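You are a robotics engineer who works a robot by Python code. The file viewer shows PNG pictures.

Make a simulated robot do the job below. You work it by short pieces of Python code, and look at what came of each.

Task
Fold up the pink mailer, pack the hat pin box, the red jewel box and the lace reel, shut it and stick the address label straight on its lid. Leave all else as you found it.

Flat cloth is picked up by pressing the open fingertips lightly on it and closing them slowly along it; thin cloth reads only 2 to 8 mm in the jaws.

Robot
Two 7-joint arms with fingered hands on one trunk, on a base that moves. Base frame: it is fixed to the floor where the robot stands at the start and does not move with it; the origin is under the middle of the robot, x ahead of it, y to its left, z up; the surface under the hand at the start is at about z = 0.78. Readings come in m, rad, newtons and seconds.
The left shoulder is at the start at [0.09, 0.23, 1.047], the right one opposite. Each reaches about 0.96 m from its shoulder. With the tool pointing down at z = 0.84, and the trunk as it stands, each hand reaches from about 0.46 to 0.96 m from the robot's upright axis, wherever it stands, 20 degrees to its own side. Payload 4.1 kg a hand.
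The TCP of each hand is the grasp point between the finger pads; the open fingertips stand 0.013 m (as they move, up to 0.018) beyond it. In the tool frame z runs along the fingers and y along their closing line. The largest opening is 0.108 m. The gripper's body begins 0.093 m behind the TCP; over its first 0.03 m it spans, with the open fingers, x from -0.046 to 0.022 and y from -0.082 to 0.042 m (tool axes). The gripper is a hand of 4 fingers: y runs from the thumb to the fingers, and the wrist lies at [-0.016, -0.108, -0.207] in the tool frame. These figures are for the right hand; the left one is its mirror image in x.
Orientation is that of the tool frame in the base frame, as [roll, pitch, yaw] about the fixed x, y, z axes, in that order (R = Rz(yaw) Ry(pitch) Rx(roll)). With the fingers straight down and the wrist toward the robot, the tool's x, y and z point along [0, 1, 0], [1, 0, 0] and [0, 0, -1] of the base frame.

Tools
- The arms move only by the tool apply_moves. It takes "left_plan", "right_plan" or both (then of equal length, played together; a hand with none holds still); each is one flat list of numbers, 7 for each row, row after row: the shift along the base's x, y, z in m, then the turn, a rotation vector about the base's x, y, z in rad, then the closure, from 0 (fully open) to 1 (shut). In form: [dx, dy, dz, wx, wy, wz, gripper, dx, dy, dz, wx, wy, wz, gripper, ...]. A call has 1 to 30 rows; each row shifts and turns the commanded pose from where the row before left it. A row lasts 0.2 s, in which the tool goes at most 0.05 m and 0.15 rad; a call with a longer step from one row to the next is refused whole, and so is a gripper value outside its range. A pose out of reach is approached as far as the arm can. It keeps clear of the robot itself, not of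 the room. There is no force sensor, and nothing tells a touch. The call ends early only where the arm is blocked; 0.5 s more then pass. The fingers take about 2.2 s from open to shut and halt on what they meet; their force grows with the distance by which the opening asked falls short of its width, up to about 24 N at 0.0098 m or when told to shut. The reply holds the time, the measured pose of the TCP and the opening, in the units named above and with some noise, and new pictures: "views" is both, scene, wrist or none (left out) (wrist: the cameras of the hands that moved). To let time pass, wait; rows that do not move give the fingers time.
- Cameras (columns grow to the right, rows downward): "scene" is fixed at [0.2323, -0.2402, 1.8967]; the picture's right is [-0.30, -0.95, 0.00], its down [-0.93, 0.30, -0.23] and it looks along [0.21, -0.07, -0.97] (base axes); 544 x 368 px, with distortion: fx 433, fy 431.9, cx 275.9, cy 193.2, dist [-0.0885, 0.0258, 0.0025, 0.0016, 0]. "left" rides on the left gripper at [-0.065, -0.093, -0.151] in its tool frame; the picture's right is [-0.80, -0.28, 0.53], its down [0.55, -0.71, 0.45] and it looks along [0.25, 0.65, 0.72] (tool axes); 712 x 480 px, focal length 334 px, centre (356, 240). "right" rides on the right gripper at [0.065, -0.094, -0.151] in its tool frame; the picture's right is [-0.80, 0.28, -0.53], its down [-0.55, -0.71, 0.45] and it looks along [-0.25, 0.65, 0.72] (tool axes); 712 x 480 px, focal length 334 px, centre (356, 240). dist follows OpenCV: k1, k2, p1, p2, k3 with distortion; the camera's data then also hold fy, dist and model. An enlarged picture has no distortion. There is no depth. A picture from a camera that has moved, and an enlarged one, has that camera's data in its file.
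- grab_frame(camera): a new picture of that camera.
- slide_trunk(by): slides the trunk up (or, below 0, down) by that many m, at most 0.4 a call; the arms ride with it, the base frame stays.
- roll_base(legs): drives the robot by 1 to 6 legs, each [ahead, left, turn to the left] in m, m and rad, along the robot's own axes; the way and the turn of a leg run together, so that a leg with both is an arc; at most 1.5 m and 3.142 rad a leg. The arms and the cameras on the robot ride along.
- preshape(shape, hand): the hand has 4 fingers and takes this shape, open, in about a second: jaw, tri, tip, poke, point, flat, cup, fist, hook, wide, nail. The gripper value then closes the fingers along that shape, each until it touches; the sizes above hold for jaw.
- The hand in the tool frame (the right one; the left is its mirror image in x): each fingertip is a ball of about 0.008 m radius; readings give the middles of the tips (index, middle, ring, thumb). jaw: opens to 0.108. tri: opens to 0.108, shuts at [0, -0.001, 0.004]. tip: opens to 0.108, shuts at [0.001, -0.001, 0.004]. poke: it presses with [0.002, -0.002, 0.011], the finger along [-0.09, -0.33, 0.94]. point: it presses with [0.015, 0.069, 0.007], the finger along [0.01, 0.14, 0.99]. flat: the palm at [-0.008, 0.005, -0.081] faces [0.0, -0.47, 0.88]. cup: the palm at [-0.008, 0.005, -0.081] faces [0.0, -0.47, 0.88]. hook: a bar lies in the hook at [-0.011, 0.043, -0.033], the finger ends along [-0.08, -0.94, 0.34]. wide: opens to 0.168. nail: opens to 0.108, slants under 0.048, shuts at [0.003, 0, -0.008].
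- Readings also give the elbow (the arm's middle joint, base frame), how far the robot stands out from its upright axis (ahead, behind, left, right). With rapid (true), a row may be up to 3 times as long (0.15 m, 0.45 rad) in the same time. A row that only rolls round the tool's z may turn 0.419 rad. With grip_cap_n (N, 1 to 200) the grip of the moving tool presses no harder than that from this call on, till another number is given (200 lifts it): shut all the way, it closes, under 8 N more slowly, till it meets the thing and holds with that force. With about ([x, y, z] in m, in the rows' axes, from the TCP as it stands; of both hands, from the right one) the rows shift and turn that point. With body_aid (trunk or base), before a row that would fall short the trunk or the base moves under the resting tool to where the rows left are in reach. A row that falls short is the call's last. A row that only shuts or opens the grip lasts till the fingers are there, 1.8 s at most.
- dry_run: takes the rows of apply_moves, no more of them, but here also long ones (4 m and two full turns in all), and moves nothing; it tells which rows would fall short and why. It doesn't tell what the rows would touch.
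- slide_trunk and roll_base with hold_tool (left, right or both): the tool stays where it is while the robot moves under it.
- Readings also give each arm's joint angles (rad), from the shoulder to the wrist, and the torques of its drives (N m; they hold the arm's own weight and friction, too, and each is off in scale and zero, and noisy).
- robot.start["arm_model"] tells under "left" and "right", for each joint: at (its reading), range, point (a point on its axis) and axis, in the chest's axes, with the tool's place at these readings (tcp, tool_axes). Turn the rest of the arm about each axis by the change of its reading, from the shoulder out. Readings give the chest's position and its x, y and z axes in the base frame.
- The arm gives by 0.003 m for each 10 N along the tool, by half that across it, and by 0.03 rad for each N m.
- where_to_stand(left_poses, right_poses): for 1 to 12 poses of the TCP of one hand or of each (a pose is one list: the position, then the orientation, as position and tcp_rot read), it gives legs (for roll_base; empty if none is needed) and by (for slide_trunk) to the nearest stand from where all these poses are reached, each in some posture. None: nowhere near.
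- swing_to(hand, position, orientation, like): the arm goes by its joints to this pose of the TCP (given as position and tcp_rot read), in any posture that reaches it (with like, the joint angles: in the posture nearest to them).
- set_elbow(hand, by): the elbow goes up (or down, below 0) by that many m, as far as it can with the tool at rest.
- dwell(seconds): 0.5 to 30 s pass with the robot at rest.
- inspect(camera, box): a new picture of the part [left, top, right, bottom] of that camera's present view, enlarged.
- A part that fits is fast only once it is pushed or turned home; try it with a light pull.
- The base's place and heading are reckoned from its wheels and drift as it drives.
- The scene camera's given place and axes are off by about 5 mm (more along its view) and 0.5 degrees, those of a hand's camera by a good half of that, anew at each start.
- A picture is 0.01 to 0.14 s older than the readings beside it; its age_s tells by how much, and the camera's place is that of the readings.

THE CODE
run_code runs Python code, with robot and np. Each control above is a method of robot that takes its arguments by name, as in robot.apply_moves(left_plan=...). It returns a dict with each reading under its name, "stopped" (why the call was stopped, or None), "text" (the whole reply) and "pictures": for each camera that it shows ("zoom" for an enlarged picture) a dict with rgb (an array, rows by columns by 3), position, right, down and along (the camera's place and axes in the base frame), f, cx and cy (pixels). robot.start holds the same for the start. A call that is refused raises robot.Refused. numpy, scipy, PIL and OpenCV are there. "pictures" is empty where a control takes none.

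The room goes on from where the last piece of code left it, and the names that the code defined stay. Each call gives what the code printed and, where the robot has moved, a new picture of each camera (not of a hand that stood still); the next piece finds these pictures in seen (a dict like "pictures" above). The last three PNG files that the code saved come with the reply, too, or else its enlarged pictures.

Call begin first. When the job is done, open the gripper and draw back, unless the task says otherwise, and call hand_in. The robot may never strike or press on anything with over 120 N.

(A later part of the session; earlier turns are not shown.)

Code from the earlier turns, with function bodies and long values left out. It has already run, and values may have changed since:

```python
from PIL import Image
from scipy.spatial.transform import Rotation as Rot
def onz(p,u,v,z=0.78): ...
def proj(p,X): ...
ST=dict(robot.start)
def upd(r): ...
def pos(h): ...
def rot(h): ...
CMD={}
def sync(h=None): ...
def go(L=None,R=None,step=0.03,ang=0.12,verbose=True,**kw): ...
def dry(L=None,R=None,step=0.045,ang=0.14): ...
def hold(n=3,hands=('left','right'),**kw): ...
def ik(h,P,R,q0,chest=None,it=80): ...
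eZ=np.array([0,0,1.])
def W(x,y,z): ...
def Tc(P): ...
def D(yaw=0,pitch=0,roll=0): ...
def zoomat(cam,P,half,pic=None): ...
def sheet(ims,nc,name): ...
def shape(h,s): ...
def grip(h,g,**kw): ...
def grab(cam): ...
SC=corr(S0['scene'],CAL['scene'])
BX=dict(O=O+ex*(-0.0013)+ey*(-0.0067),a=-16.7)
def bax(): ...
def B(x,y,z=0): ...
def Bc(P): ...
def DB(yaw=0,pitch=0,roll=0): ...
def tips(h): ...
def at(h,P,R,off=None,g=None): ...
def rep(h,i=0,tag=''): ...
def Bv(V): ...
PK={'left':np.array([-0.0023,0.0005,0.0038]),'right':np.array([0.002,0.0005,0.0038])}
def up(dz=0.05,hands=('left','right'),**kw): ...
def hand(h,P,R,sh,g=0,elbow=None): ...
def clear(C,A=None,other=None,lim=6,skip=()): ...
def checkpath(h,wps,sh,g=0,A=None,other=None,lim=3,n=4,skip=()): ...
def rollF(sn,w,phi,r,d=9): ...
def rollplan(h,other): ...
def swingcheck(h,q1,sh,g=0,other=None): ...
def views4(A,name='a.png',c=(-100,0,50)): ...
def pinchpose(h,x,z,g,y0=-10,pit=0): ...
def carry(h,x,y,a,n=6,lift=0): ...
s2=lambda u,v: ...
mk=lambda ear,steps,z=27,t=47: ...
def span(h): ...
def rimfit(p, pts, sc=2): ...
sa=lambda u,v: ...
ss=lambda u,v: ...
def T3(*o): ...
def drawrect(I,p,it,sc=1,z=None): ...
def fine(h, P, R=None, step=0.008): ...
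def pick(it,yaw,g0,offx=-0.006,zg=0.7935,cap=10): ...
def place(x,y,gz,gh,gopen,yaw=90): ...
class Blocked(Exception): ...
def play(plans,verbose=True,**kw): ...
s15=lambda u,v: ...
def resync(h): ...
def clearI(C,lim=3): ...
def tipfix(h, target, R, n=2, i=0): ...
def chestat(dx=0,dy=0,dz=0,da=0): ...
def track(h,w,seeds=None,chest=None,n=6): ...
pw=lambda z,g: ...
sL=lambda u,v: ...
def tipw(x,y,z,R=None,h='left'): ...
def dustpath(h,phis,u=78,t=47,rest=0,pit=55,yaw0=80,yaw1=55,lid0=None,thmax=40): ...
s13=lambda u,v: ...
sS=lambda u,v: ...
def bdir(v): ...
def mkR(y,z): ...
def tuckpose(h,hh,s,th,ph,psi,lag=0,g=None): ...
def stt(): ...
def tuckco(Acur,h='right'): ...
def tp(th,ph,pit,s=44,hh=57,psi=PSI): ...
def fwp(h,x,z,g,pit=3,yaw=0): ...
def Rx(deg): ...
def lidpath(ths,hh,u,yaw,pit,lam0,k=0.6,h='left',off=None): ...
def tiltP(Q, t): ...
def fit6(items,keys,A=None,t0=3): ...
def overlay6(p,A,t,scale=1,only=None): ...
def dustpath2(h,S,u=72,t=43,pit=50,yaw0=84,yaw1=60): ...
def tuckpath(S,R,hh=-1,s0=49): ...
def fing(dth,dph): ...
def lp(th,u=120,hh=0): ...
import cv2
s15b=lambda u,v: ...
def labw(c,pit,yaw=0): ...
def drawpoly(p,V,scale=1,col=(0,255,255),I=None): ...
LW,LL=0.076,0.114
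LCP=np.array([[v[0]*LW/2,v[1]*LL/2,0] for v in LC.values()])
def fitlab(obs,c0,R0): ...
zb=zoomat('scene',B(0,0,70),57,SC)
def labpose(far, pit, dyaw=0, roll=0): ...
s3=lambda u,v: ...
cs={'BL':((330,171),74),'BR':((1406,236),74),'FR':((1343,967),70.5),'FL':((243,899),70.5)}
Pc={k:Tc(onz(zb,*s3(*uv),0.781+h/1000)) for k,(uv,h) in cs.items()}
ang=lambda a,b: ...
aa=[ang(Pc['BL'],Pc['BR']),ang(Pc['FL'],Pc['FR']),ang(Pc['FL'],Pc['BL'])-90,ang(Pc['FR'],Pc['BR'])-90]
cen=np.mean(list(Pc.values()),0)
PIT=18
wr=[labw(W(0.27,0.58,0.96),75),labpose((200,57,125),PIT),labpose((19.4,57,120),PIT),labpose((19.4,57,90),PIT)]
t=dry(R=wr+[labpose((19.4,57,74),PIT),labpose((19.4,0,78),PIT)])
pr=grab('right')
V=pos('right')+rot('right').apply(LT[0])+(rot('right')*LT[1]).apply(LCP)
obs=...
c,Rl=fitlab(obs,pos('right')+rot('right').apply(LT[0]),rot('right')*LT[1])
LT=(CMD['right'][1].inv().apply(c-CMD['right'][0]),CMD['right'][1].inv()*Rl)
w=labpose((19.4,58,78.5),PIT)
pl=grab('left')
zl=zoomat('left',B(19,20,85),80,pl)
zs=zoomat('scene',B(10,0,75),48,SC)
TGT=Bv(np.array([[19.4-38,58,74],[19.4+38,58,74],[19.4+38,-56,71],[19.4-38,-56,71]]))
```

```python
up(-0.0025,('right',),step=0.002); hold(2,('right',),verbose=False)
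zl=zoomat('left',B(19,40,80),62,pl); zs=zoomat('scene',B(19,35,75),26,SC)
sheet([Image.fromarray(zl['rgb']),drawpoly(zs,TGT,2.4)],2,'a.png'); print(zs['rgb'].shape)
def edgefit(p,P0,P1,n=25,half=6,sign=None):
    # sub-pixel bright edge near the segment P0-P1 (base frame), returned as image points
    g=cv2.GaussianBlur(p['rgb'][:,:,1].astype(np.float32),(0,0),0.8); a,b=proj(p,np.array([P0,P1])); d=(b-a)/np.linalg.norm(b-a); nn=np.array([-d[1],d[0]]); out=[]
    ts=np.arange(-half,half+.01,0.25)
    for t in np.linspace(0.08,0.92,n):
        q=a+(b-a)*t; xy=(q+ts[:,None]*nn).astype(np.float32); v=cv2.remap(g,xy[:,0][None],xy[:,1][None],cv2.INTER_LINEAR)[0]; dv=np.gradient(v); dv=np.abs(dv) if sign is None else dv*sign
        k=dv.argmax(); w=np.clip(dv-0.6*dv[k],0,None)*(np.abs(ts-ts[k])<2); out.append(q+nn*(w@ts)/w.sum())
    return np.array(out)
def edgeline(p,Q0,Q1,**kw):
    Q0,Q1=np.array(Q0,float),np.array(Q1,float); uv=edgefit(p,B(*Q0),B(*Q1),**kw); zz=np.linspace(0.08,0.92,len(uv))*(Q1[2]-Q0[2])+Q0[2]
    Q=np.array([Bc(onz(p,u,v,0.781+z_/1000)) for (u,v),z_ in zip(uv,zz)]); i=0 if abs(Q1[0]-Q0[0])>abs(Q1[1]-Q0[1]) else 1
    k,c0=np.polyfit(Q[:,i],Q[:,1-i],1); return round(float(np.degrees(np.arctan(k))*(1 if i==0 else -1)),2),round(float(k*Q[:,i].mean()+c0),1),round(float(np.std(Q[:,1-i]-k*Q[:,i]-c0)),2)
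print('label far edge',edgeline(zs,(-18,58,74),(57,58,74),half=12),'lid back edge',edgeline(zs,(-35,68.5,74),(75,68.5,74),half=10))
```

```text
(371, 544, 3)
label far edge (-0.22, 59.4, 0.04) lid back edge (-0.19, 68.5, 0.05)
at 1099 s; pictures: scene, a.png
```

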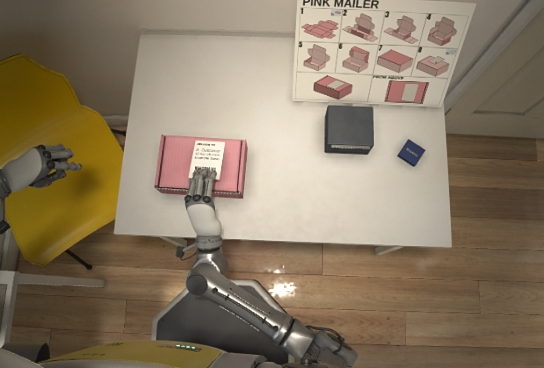

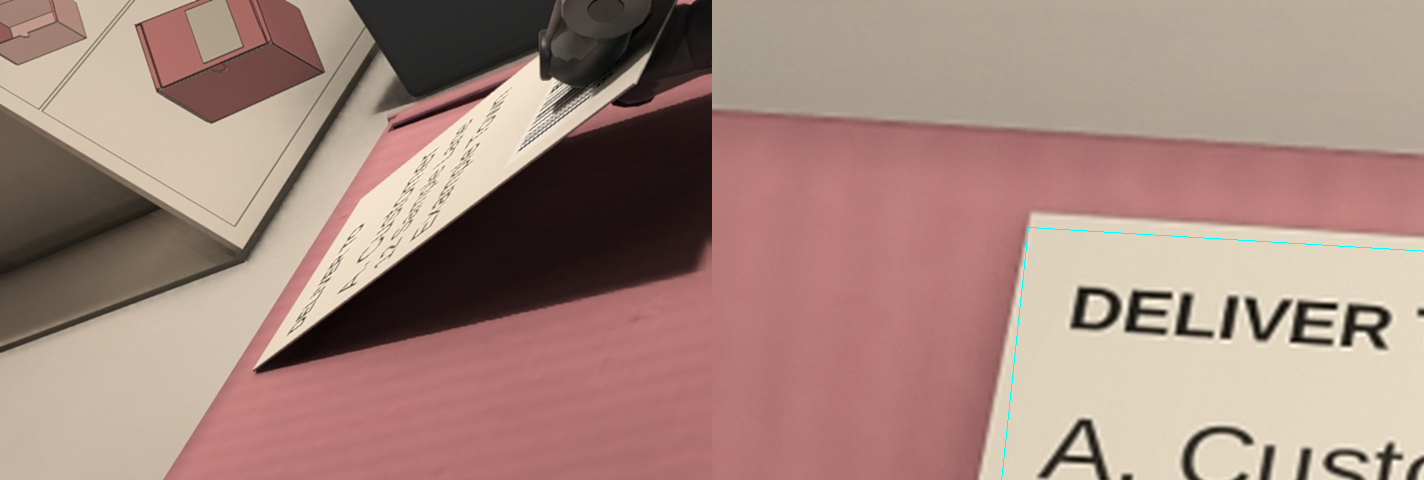

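```python
go(R=(CMD['right'][0]-bax()[1]*0.0015,None,None),verbose=False)
HR=hand('right',pos('right'),rot('right'),'jaw',1.0)
Rq=DB(-82,24)
ap=[at('left',B(-150,20,175),DB(-70,30),PK['left']),at('left',B(-10,44,135),Rq,PK['left']),at('left',B(19,45,112),Rq,PK['left']),at('left',B(19,45,94),Rq,PK['left'])]
c=checkpath('left',ap,'poke',other=HR,lim=25); t=dry(L=ap); print(t[:100],ST['left_joint angles'],track('left',ap,seeds=[np.array(ST['left_joint angles'])])); assert t.startswith('every')
go(L=ap[:2],step=0.025); go(L=ap[2],step=0.012); go(L=ap[3],step=0.005); hold(1,('left',),verbose=False); rep('left'); print(ST['left_joint angles'])
pl=grab('left'); zs=zoomat('scene',B(10,0,75),48,SC); sheet([Image.fromarray(pl['rgb']),drawpoly(zs,TGT,1.3)],2,'a.png')
```

```text
clearance: {(3, 'idx2-lid'): 14, (3, 'idx2-B'): 23}
every row is in reach
left fingertips at the last pose, as now bent (base frame): [[0.628, -0.185, 0 [-0.007, 1.274, -0.616, 1.951, -0.309, 0.361, 1.196] ((np.True_, np.float64(0.4407278902046143)), 0.78, np.float64(0.44), 0.0, array([ 0.68,  1.14, -1.18,  1.73, -0.43,  0.44,  1.42]), array([ 0.92,  0.71, -1.42,  1.39, -0.6 ,  0.46,  1.53]))
left pos [ 0.6417 -0.1572  0.9185] err [ 0.0017 -0.0007 -0.0008] rerr 0.004 w 0.0
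left pos [ 0.6311 -0.1839  0.8959] err [ 0.0009 -0.0001 -0.0004] rerr 0.004 w 0.0
left pos [ 0.6307 -0.1834  0.8792] err [0.0005 0.0004 0.0009] rerr 0.004 w 0.0
 [16.9 44.4 95.6] [0.6 0.5 0.9] [-0.003, -0.0006, 0.0026] [16.5, 7.06, 7.15, 2.2, 0.81, -0.12, 0.07]
[0.927, 0.719, -1.44, 1.407, -0.567, 0.447, 1.511]
at 1108 s; pictures: scene, left, a.png
```

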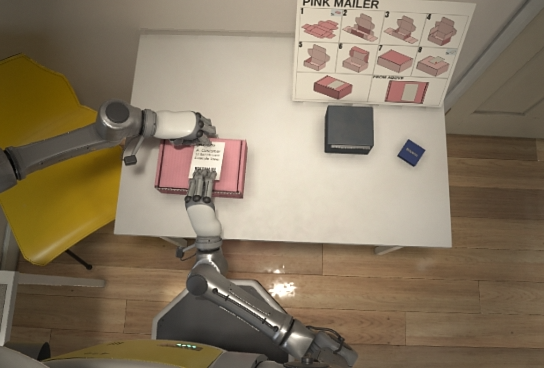

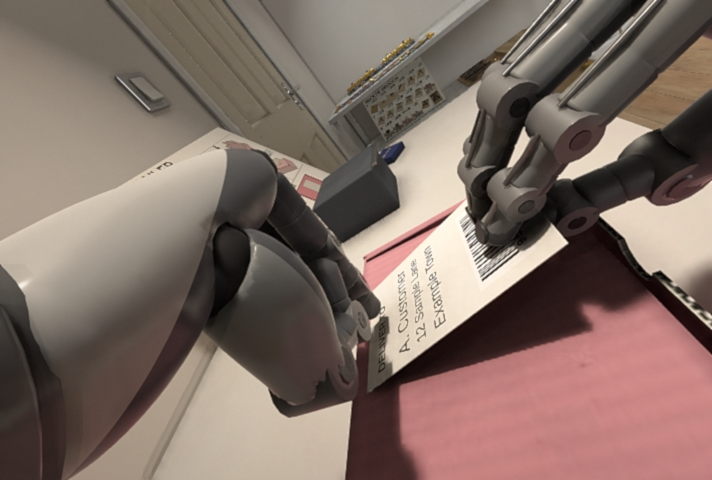

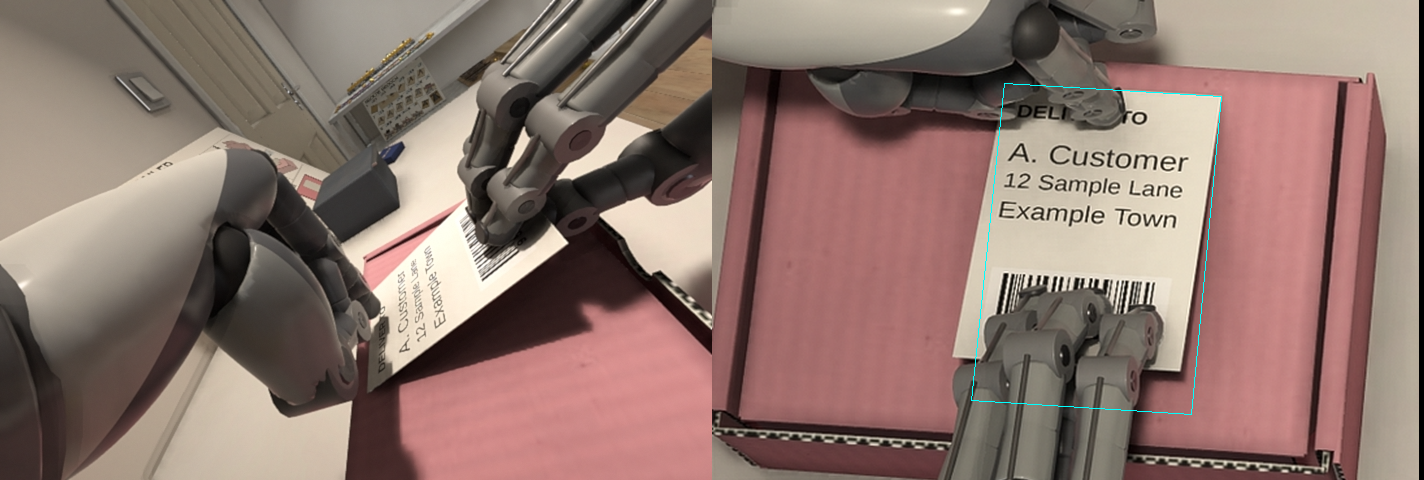

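```python
go(L=(CMD['left'][0]+bax()[0]*0.002+bax()[1]*0.002-eZ*0.005,None,None),step=0.003,verbose=False); hold(1,('left',),verbose=False); rep('left'); t0=np.array(ST['left_joint torques'])
for k in range(6):
    up(-0.002,('left',),step=0.002); hold(1,('left',),verbose=False); rep('left')
    if t0[0]-ST['left_joint torques'][0]>2.0: break
pl=grab('left'); zs=zoomat('scene',B(10,0,75),48,SC); sheet([Image.fromarray(pl['rgb']),drawpoly(zs,TGT,1.3)],2,'a.png')
```

```text
[19.2 47.4 89.2] [ 1.3 -0.1 -0.5] [-0.003, -0.0006, 0.0026] [16.07, 7.01, 6.72, 1.96, 0.85, -0.12, 0.05]
 [18.7 46.  86.9] [ 0.2  0.9 -0.8] [-0.003, -0.0006, 0.0026] [16.28, 6.81, 6.92, 2.11, 0.82, -0.15, 0.07]
 [19.8 46.4 86.4] [ 0.4 -0.5  1. ] [-0.0032, -0.0009, 0.0028] [16.08, 6.56, 6.7, 1.93, 0.75, -0.08, 0.05]
 [22.1 48.4 84.2] [ 0.6 -0.3  1.4] [-0.0017, 0.0014, 0.0045] [14.29, 6.42, 5.63, 1.27, 0.49, -0.16, -0.09]
 [21.8 49.4 84.7] [1.6 0.3 3.2] [-0.0015, 0.0023, 0.0041] [13.45, 6.58, 4.56, 0.88, 0.13, -0.29, -0.13]
at 1115 s; pictures: scene, left, a.png
```

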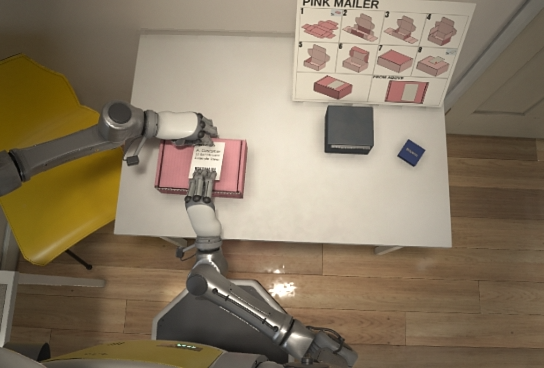

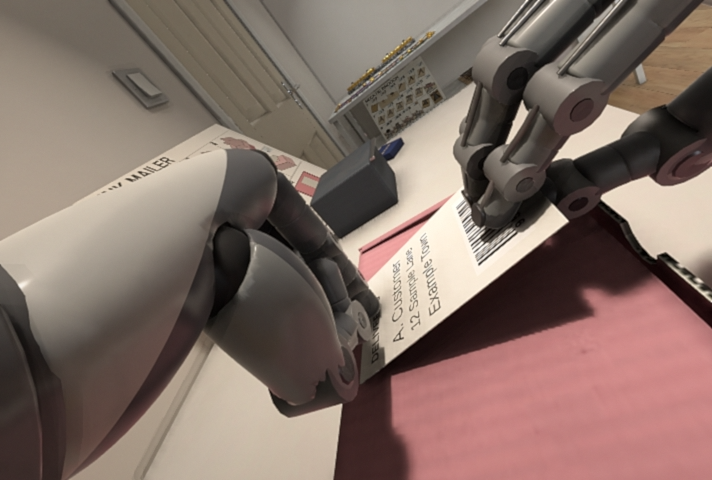

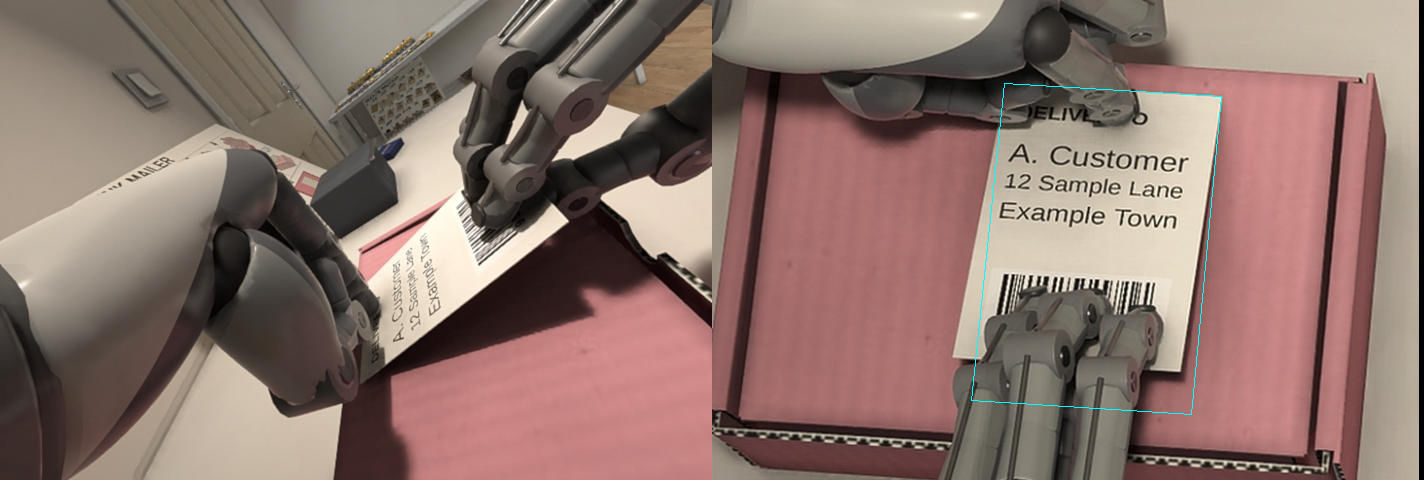

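```python
grip('right',0.88); print(Bc(tips('right')).tolist())
pl=grab('left'); I=[Image.fromarray(pl['rgb'])]
p0=CMD['right'][0].copy(); wr=[(p0-bax()[1]*0.012,None,None),(p0-bax()[1]*0.028+eZ*0.001,None,None),(p0-bax()[1]*0.045+eZ*0.004,None,None)]
checkpath('right',wr,'jaw',0.88,lim=8); t=dry(R=wr); print(t[:50]); assert t.startswith('every')
pL=CMD['left'][0].copy(); go(R=wr,L=[(pL-eZ*0.0007,None,None),(pL-eZ*0.0015,None,None),(pL-eZ*0.002,None,None)],step=0.003); rep('left')
pl=grab('left'); zs=zoomat('scene',B(10,0,75),48,SC); sheet(I+[Image.fromarray(pl['rgb']),drawpoly(zs,TGT,1.3)],2,'a.png')
```

```text
[[4.4, -31.5, 117.8], [22.3, -29.3, 121.4], [39.0, -33.1, 126.4], [19.7, -39.1, 88.7]]
clearance: {}
every row is in reach
right fingertips at the last
left pos [ 0.6325 -0.1875  0.8662] err [ 0.0011 -0.0011  0.0029] rerr 0.005 w 0.0
right pos [ 0.5089 -0.1356  0.8919] err [-0.001  -0.0007  0.0002] rerr 0.005 w 0.0158
 [20.7 48.1 82.6] [ 1.1 -1.1  2.9] [-0.0025, -0.0001, 0.0028] [14.11, 6.5, 5.31, 1.18, 0.34, -0.3, -0.13]
at 1121 s; pictures: scene, right, left, a.png
```

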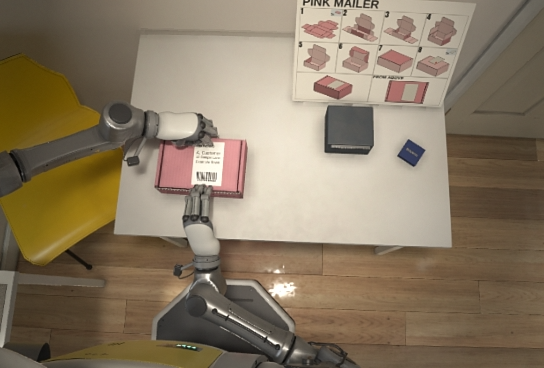

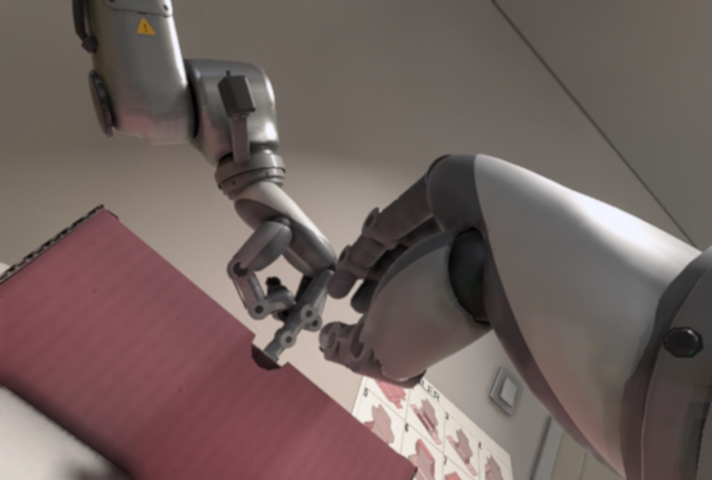

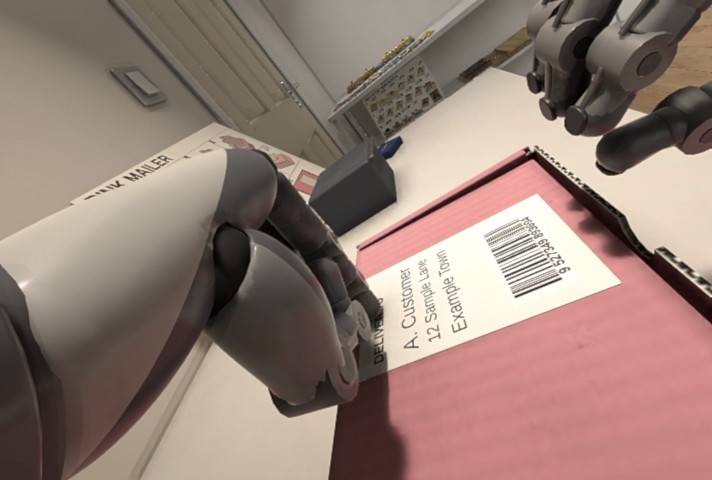

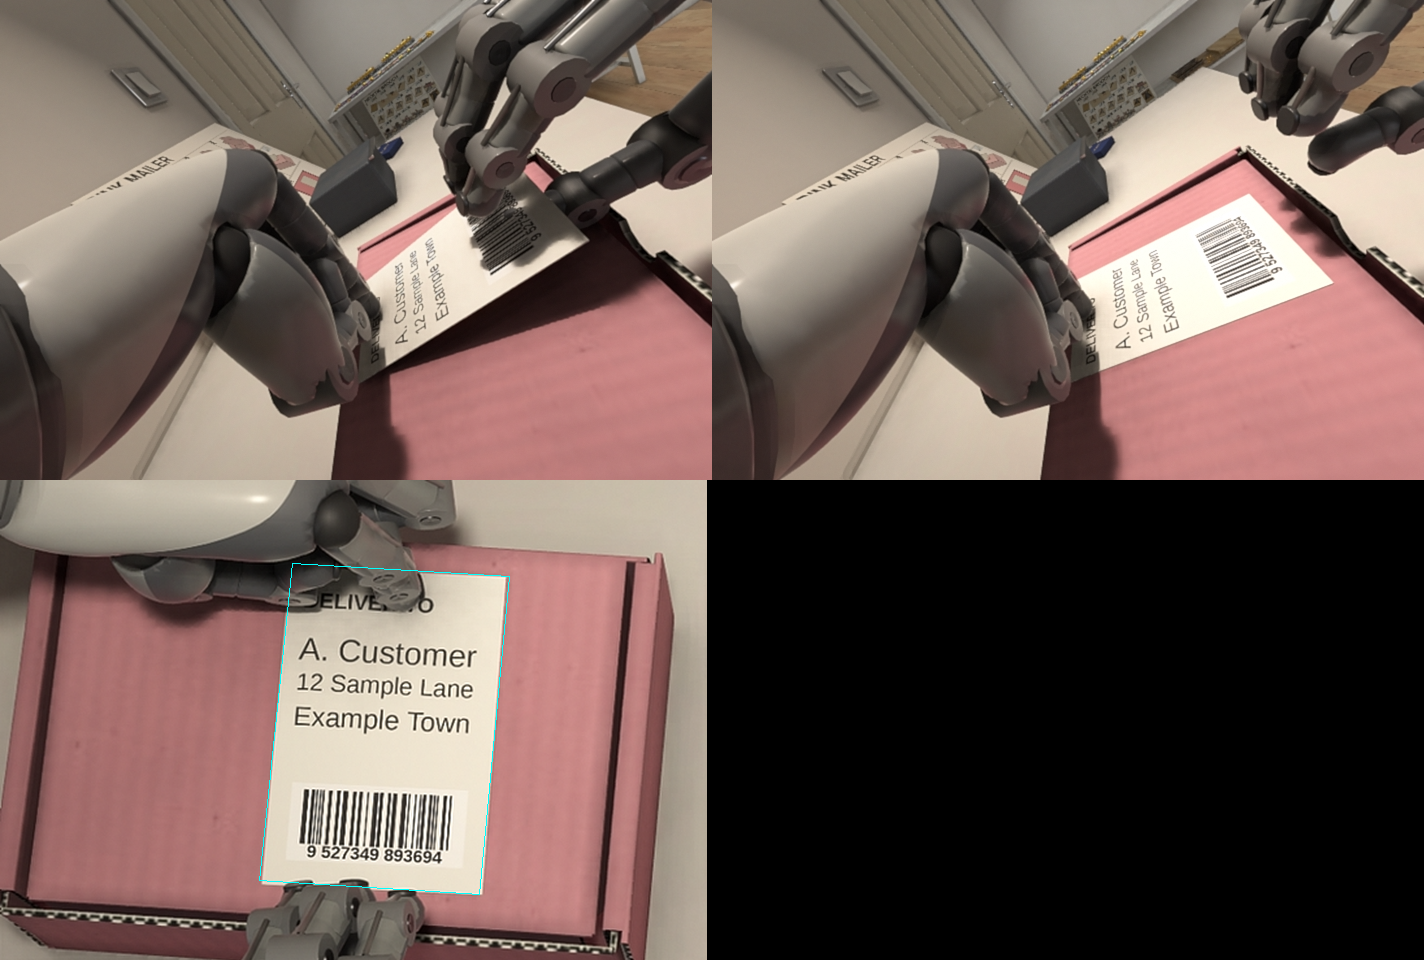

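```python
wr=[(CMD['right'][0]-bax()[1]*0.02+eZ*0.04+bax()[0]*0.03,None,None),labw(W(0.16,0.54,0.96),70),labw(W(0.30,0.54,0.97),62)]
HL=hand('left',pos('left'),rot('left'),'poke'); c=checkpath('right',wr,'jaw',0.88,other=HL,lim=10); t=dry(R=wr); print(t[:80]); assert t.startswith('every') and not c
go(R=wr,step=0.025)
def press(x,y,depth=7.0):
    zc=80.1+0.052*y; P=lambda z:at('left',B(x,y,z),Rq,PK['left'])
    go(L=[P(zc+10)],step=0.015,verbose=False); a=ST['left_joint torques'][0]
    go(L=[P(zc+1),P(zc-depth)],step=0.003,verbose=False); hold(5,('left',),verbose=False)
    print((x,y),Bc(tips('left')[0]),'dTorque',round(a-ST['left_joint torques'][0],1),np.round((pos('left')-CMD['left'][0])*1000,1))
    go(L=[P(zc+10)],step=0.006,verbose=False)
up(-0.003,('left',),step=0.003); hold(4,('left',),verbose=False); rep('left'); up(0.016,('left',),step=0.005)
press(19,2)
zs=zoomat('scene',B(10,0,75),48,SC); pl=grab('left'); sheet([drawpoly(pl,TGT),drawpoly(zs,TGT,1.3)],2,'a.png')
```

```text
clearance: {}
every row is in reach
right fingertips at the last pose, as now bent (base frame
right pos [ 0.4004 -0.466   0.9715] err [-0.0019 -0.0003  0.0001] rerr 0.003 w 0.0158
 [13.3 45.3 82. ] [ 0.6 -1.3  6.3] [-0.0038, -0.0078, 0.0005] [11.21, 7.38, 2.7, -0.15, -0.46, -0.69, -0.36]
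(19, 2) [17.9  2.2 79.7] dTorque 4.3 [0.8 0.  5.7]
at 1134 s; pictures: scene, right, left, a.png
```

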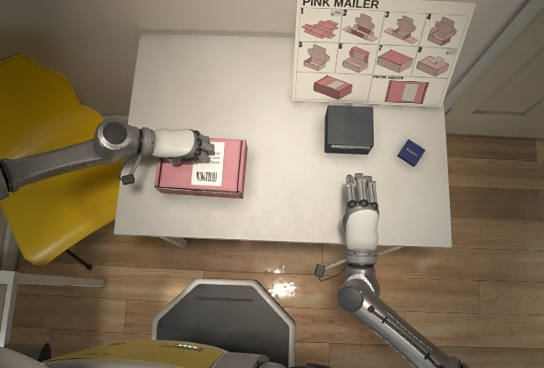

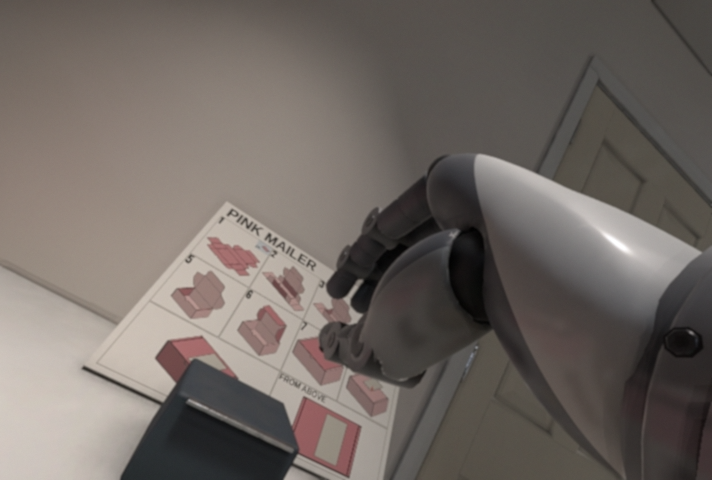

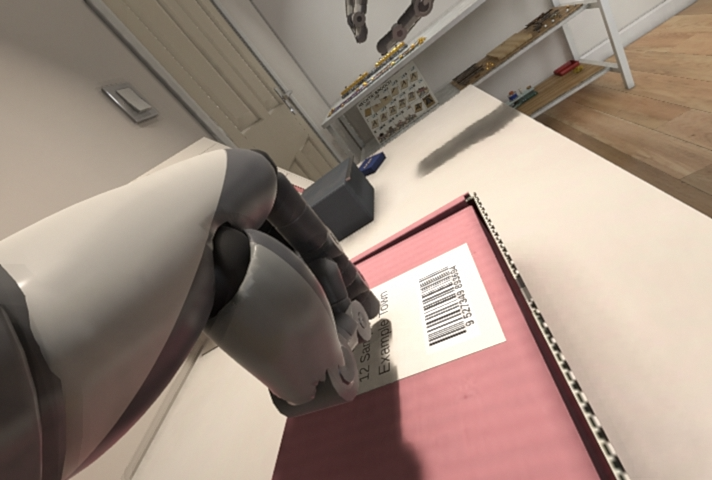

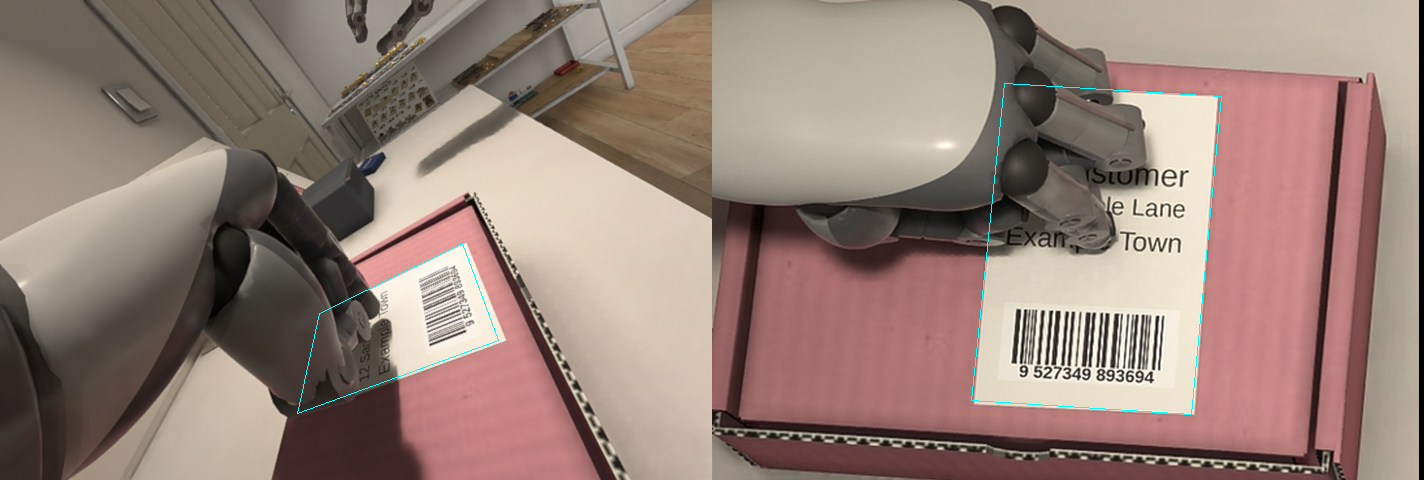

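```python
for xy in ((19,-42),(-6,-43),(-6,2),(-6,44),(45,44),(45,2),(45,-43),(19,24),(19,-20)): press(*xy,depth=8)
press(19,1,depth=11)
zs=zoomat('scene',B(10,0,75),48,SC); pl=grab('left'); sheet([drawpoly(pl,TGT),drawpoly(zs,TGT,1.3)],2,'a.png')
```

```text
(19, -42) [ 19.5 -40.8  76.5] dTorque 4.7 [ 0.9 -0.5  7.3]
(-6, -43) [ -5.7 -42.3  77.9] dTorque 5.3 [0.7 0.3 7.2]
(-6, 2) [-8.1  1.9 79.3] dTorque 3.3 [1.1 2.  6.4]
(-6, 44) [-6.6 45.6 81. ] dTorque 3.5 [1.3 0.8 5.9]
(45, 44) [45.6 44.4 80.7] dTorque 3.1 [ 0.4 -0.1  5.4]
(45, 2) [44.4  2.7 79. ] dTorque 4.1 [0.  0.5 6.6]
(45, -43) [ 45.2 -42.7  77. ] dTorque 2.9 [ 0.4 -0.1  6.3]
(19, 24) [19.4 25.9 81.3] dTorque 4.7 [ 1.4 -0.4  6.8]
(19, -20) [ 18.9 -19.2  77.8] dTorque 5.3 [0.8 0.  6.7]
(19, 1) [18.3  2.5 79.2] dTorque 5.9 [ 1.1 -0.2  9.7]
at 1183 s; pictures: scene, a.png
```

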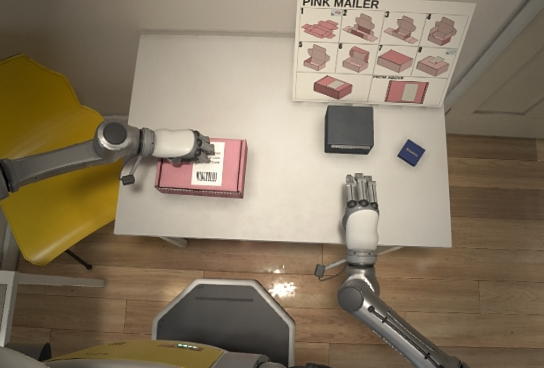

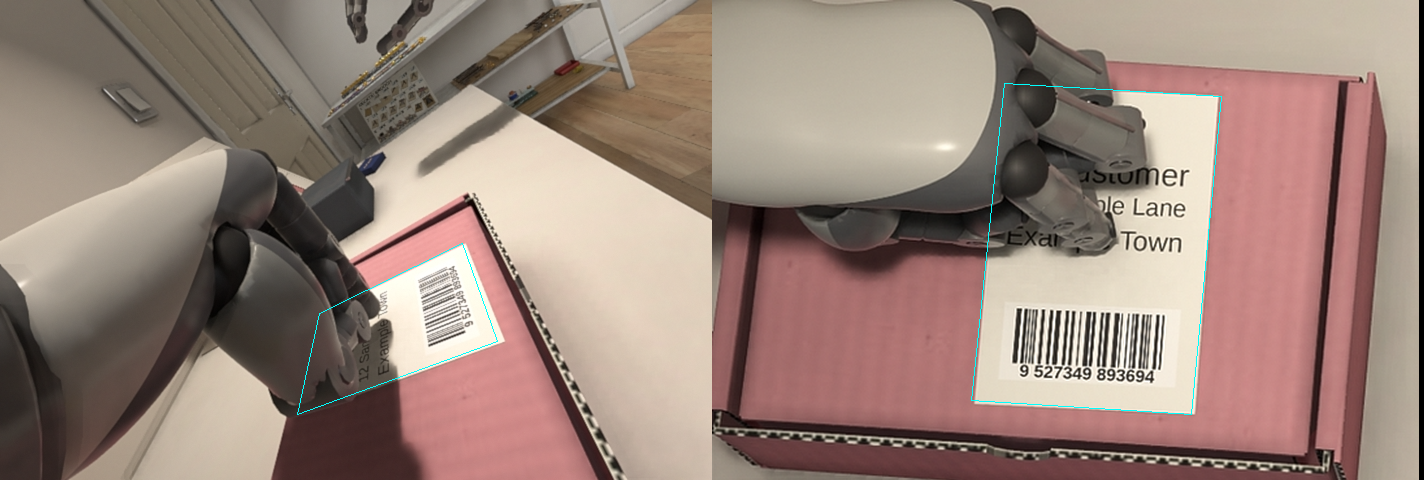

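```python
P=lambda x,y,z:at('left',B(x,y,z),Rq,PK['left'])
go(L=[P(24,1,82),P(24,1,76.5)],step=0.003,verbose=False); rep('left')
go(L=[P(8,1,76.5)],step=0.002,verbose=False); rep('left')
go(L=[P(8,1,95)],step=0.005,verbose=False)
wl=[P(-20,0,150),at('left',B(-190,-10,180),DB(-65,30),PK['left'])]; t=dry(L=wl); print(t[:50]); assert t.startswith('every'); go(L=wl,step=0.025)
zb=zoomat('scene',B(0,0,70),57,SC); drawpoly(zb,TGT,2.6).save('a.png')
for nm,a,b in (('label far',(-18,58,74),(57,58,74)),('label near',(-18,-56,71),(57,-56,71)),('label left',(-18.6,-56,71),(-18.6,58,74)),('label right',(57.4,-56,71),(57.4,58,74)),('lid back',(-95,68.5,74),(95,68.5,74))):
    print(nm,edgeline(zb,a,b,half=9))
```

```text
[24.   2.4 78.6] [ 0.8 -0.5  2.2] [-0.0018, 0.0003, 0.0039] [13.38, 6.41, 5.64, 1.99, 0.46, -0.15, -0.02]
 [ 5.6  1.6 79.5] [ 0.7 -1.   2.8] [-0.0023, -0.0022, 0.0024] [12.97, 8.39, 5.36, 1.52, 0.38, -0.17, -0.06]
every row is in reach
left fingertips at the last 
left pos [0.6543 0.0331 0.964 ] err [-0.001   0.0013 -0.    ] rerr 0.003 w 0.0
label far (0.89, 57.8, 0.03)
label near (0.91, -56.4, 0.04)
label left (1.05, -18.7, 0.04)
label right (1.02, 57.2, 0.04)
lid back (-0.18, 69.0, 0.05)
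at 1191 s; pictures: scene, left, a.png
```

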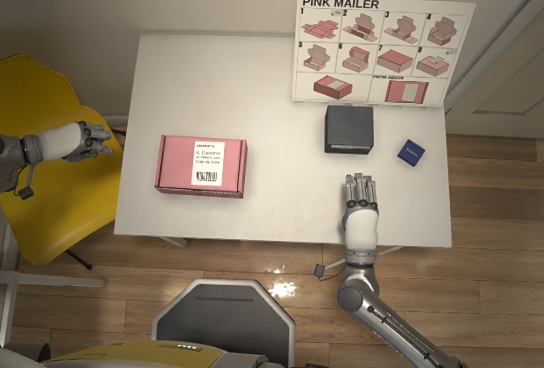

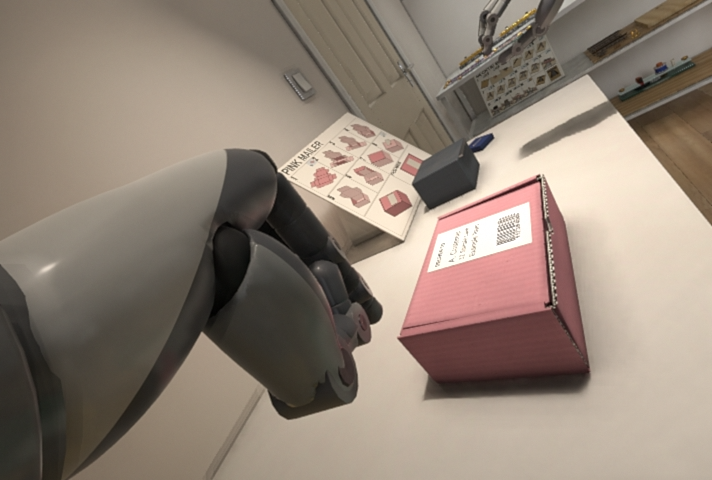

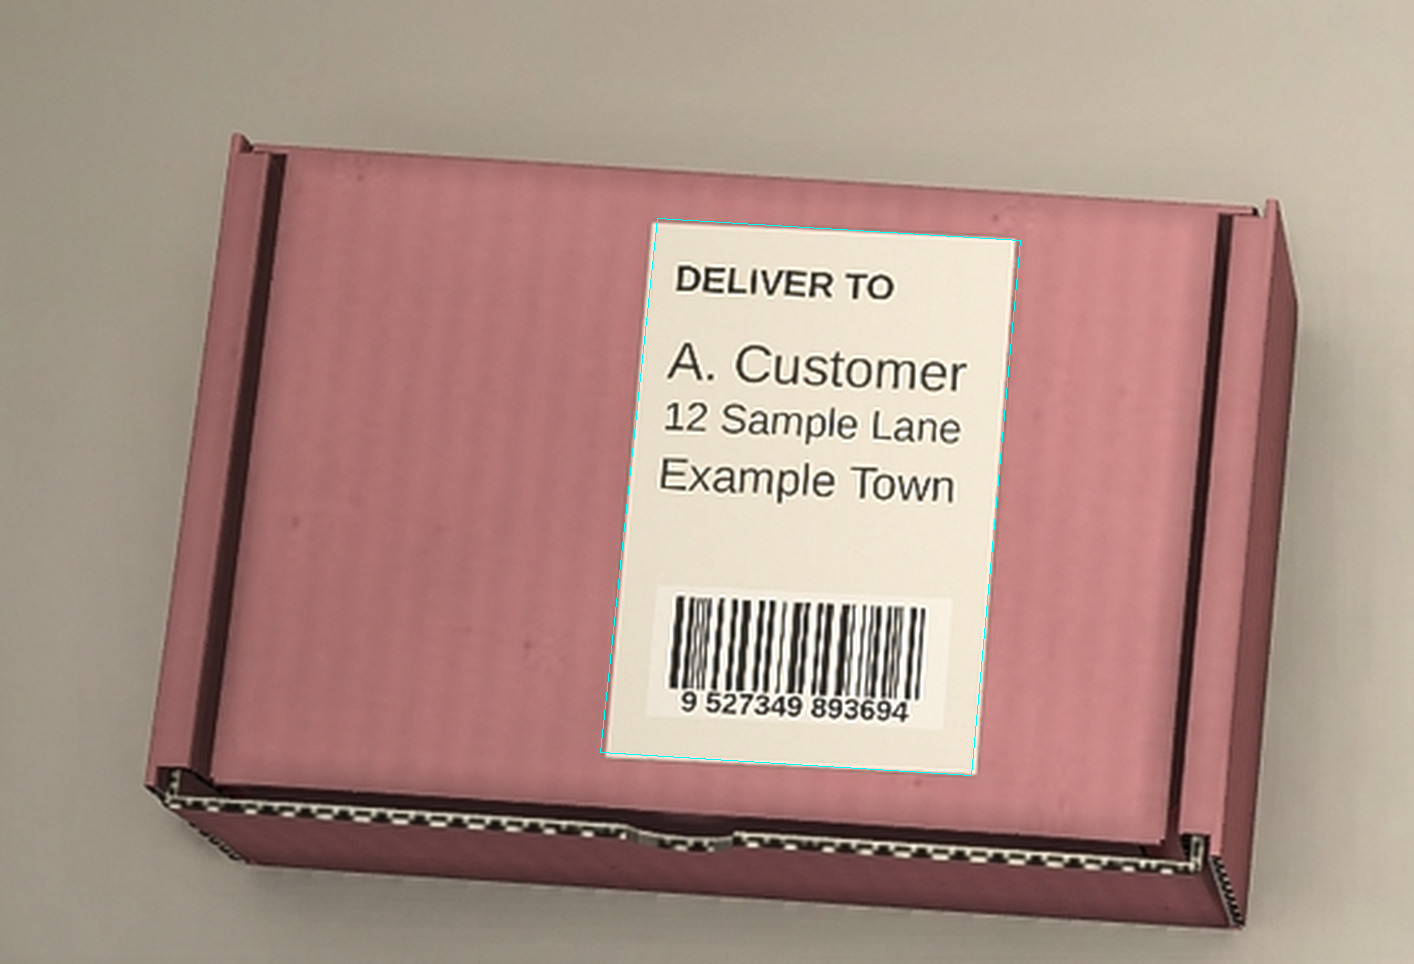

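```python
wl=(W(-0.35,0.57,1.02),D(-55,28),None); wr=(W(0.33,0.55,1.02),None,None); t=dry(L=wl,R=wr); print(t[:60]); assert t.startswith('every')
go(L=wl,R=wr); shape('left','jaw'); grip('right',0.0,grip_cap_n=200); hold(3,verbose=False)
r=upd(robot.roll_base(legs=[[-0.2,0,0]])); sync(); print(r['stopped'],ST['left_grip_width'],ST['right_grip_width'],Tc(pos('left')),Tc(pos('right')))
upd(robot.dwell(seconds=20))
s_=grab('scene'); zb=zoomat('scene',B(0,0,70),57,SC); pl=grab('left'); zl=zoomat('left',B(0,0,50),110,pl)
for nm,a,b in (('label far',(-18,58,74),(57,58,74)),('label near',(-18,-56,71),(57,-56,71)),('label left',(-18.6,-56,71),(-18.6,58,74)),('lid back',(-95,68.5,74),(95,68.5,74))): print(nm,edgeline(zb,a,b,half=9))
I0=Image.fromarray(robot.start['pictures']['scene']['rgb']).resize((816,552),Image.LANCZOS); I1=Image.fromarray(s_['rgb']).resize((816,552),Image.LANCZOS)
sheet([I0,I1,Image.fromarray(zb['rgb']).resize((816,552),Image.LANCZOS),Image.fromarray(zl['rgb']).resize((816,552),Image.LANCZOS)],2,'a.png')
```

```text
every row is in reach
left fingertips at the last pose, as n
left pos [0.6536 0.134  1.0213] err [-0.0017  0.0001  0.0013] rerr 0.007 w 0.0
right pos [ 0.3998 -0.4982  1.0192] err [-0.0042  0.     -0.0008] rerr 0.005 w 0.0158
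None 0.1041 0.1052 [-0.3499  0.3643  1.0217] [0.3306 0.3451 1.0217]
label far (0.89, 57.8, 0.03)
label near (0.91, -56.4, 0.04)
label left (1.04, -18.7, 0.04)
lid back (-0.18, 69.0, 0.05)
at 1219 s; pictures: scene, right, left, a.png
```

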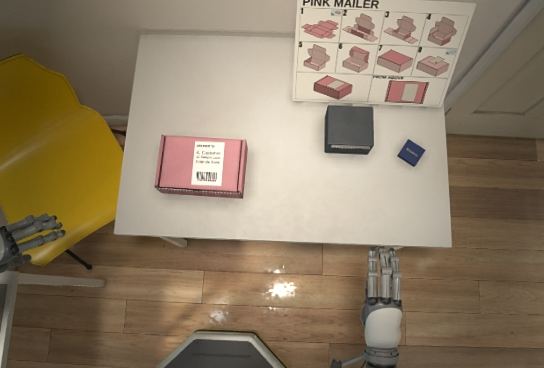

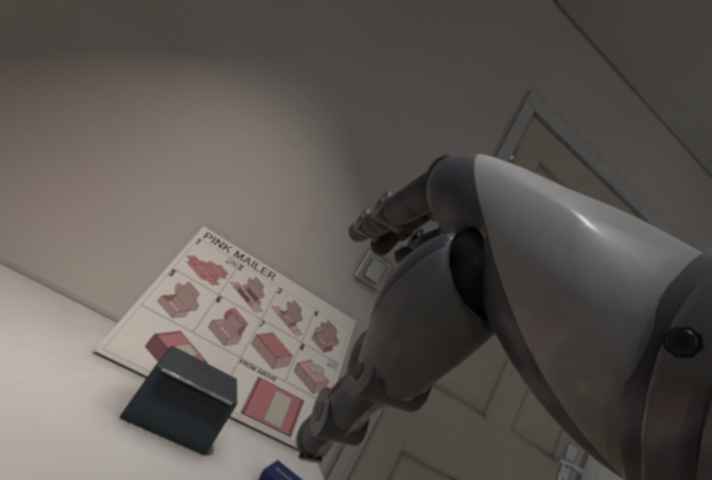

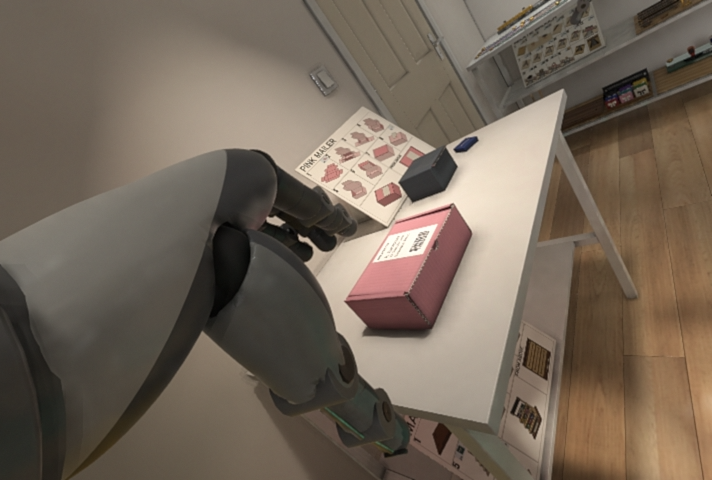

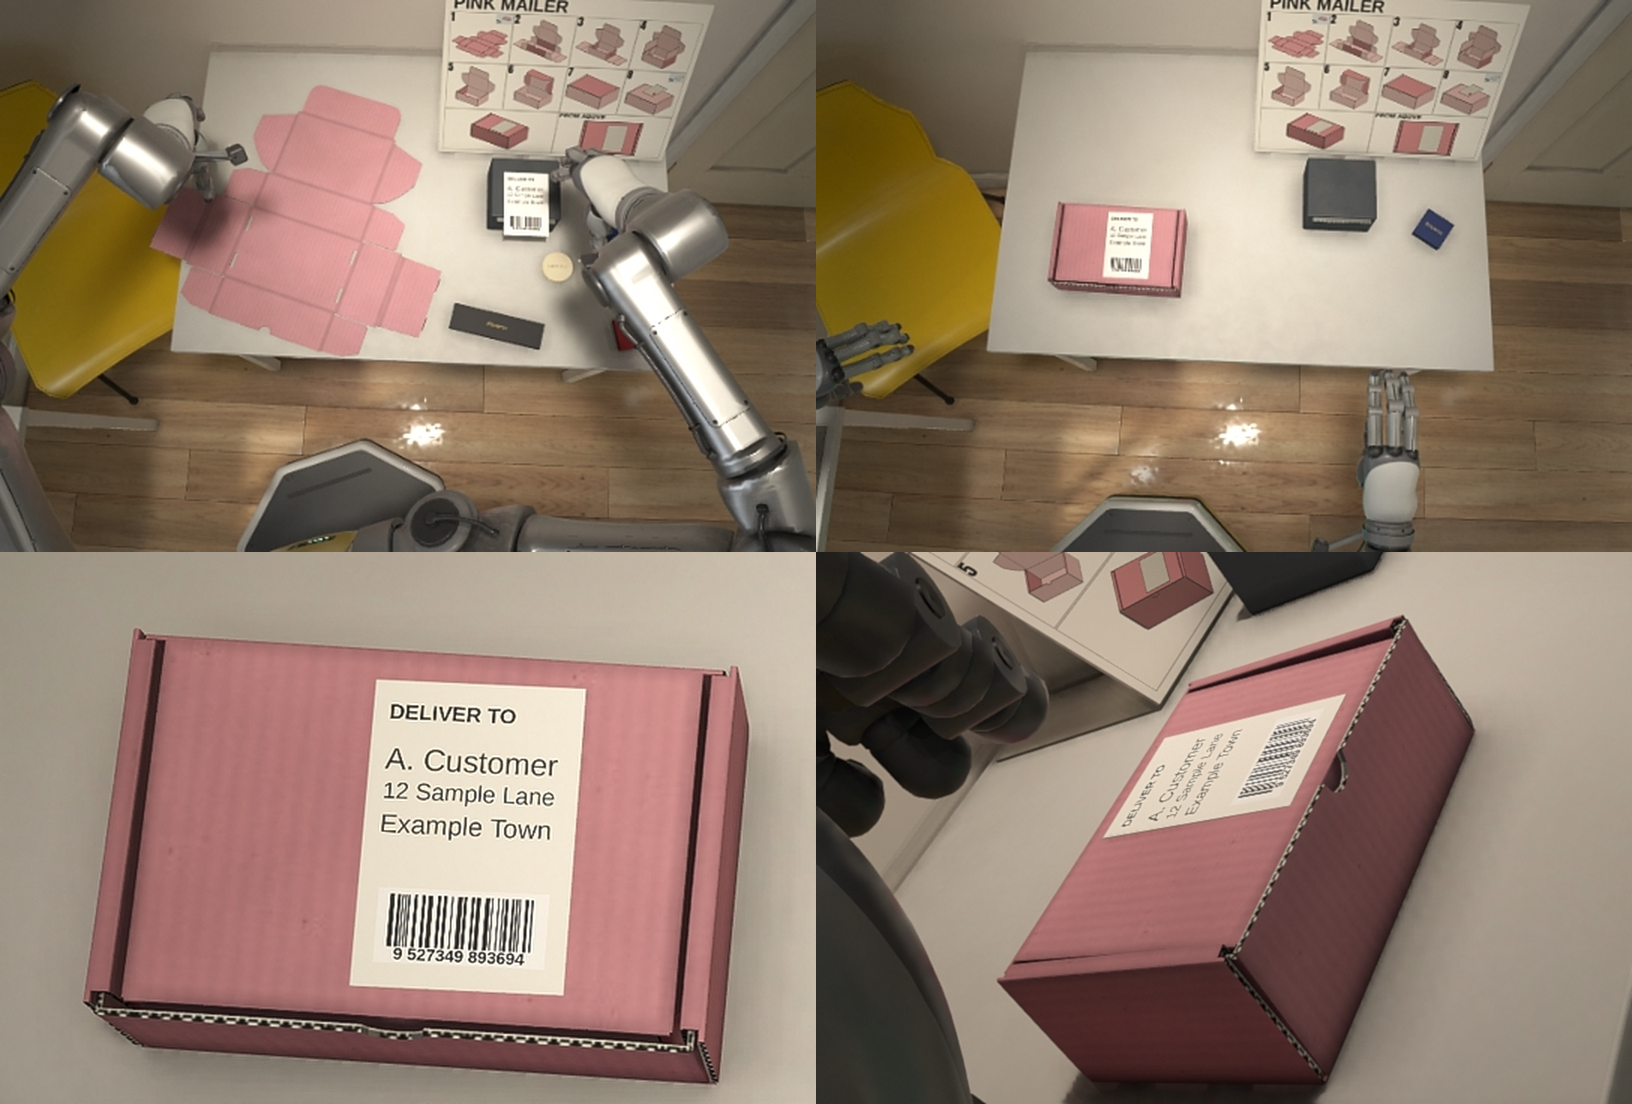

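Request:
hand_in()

```text
Handed in.
```

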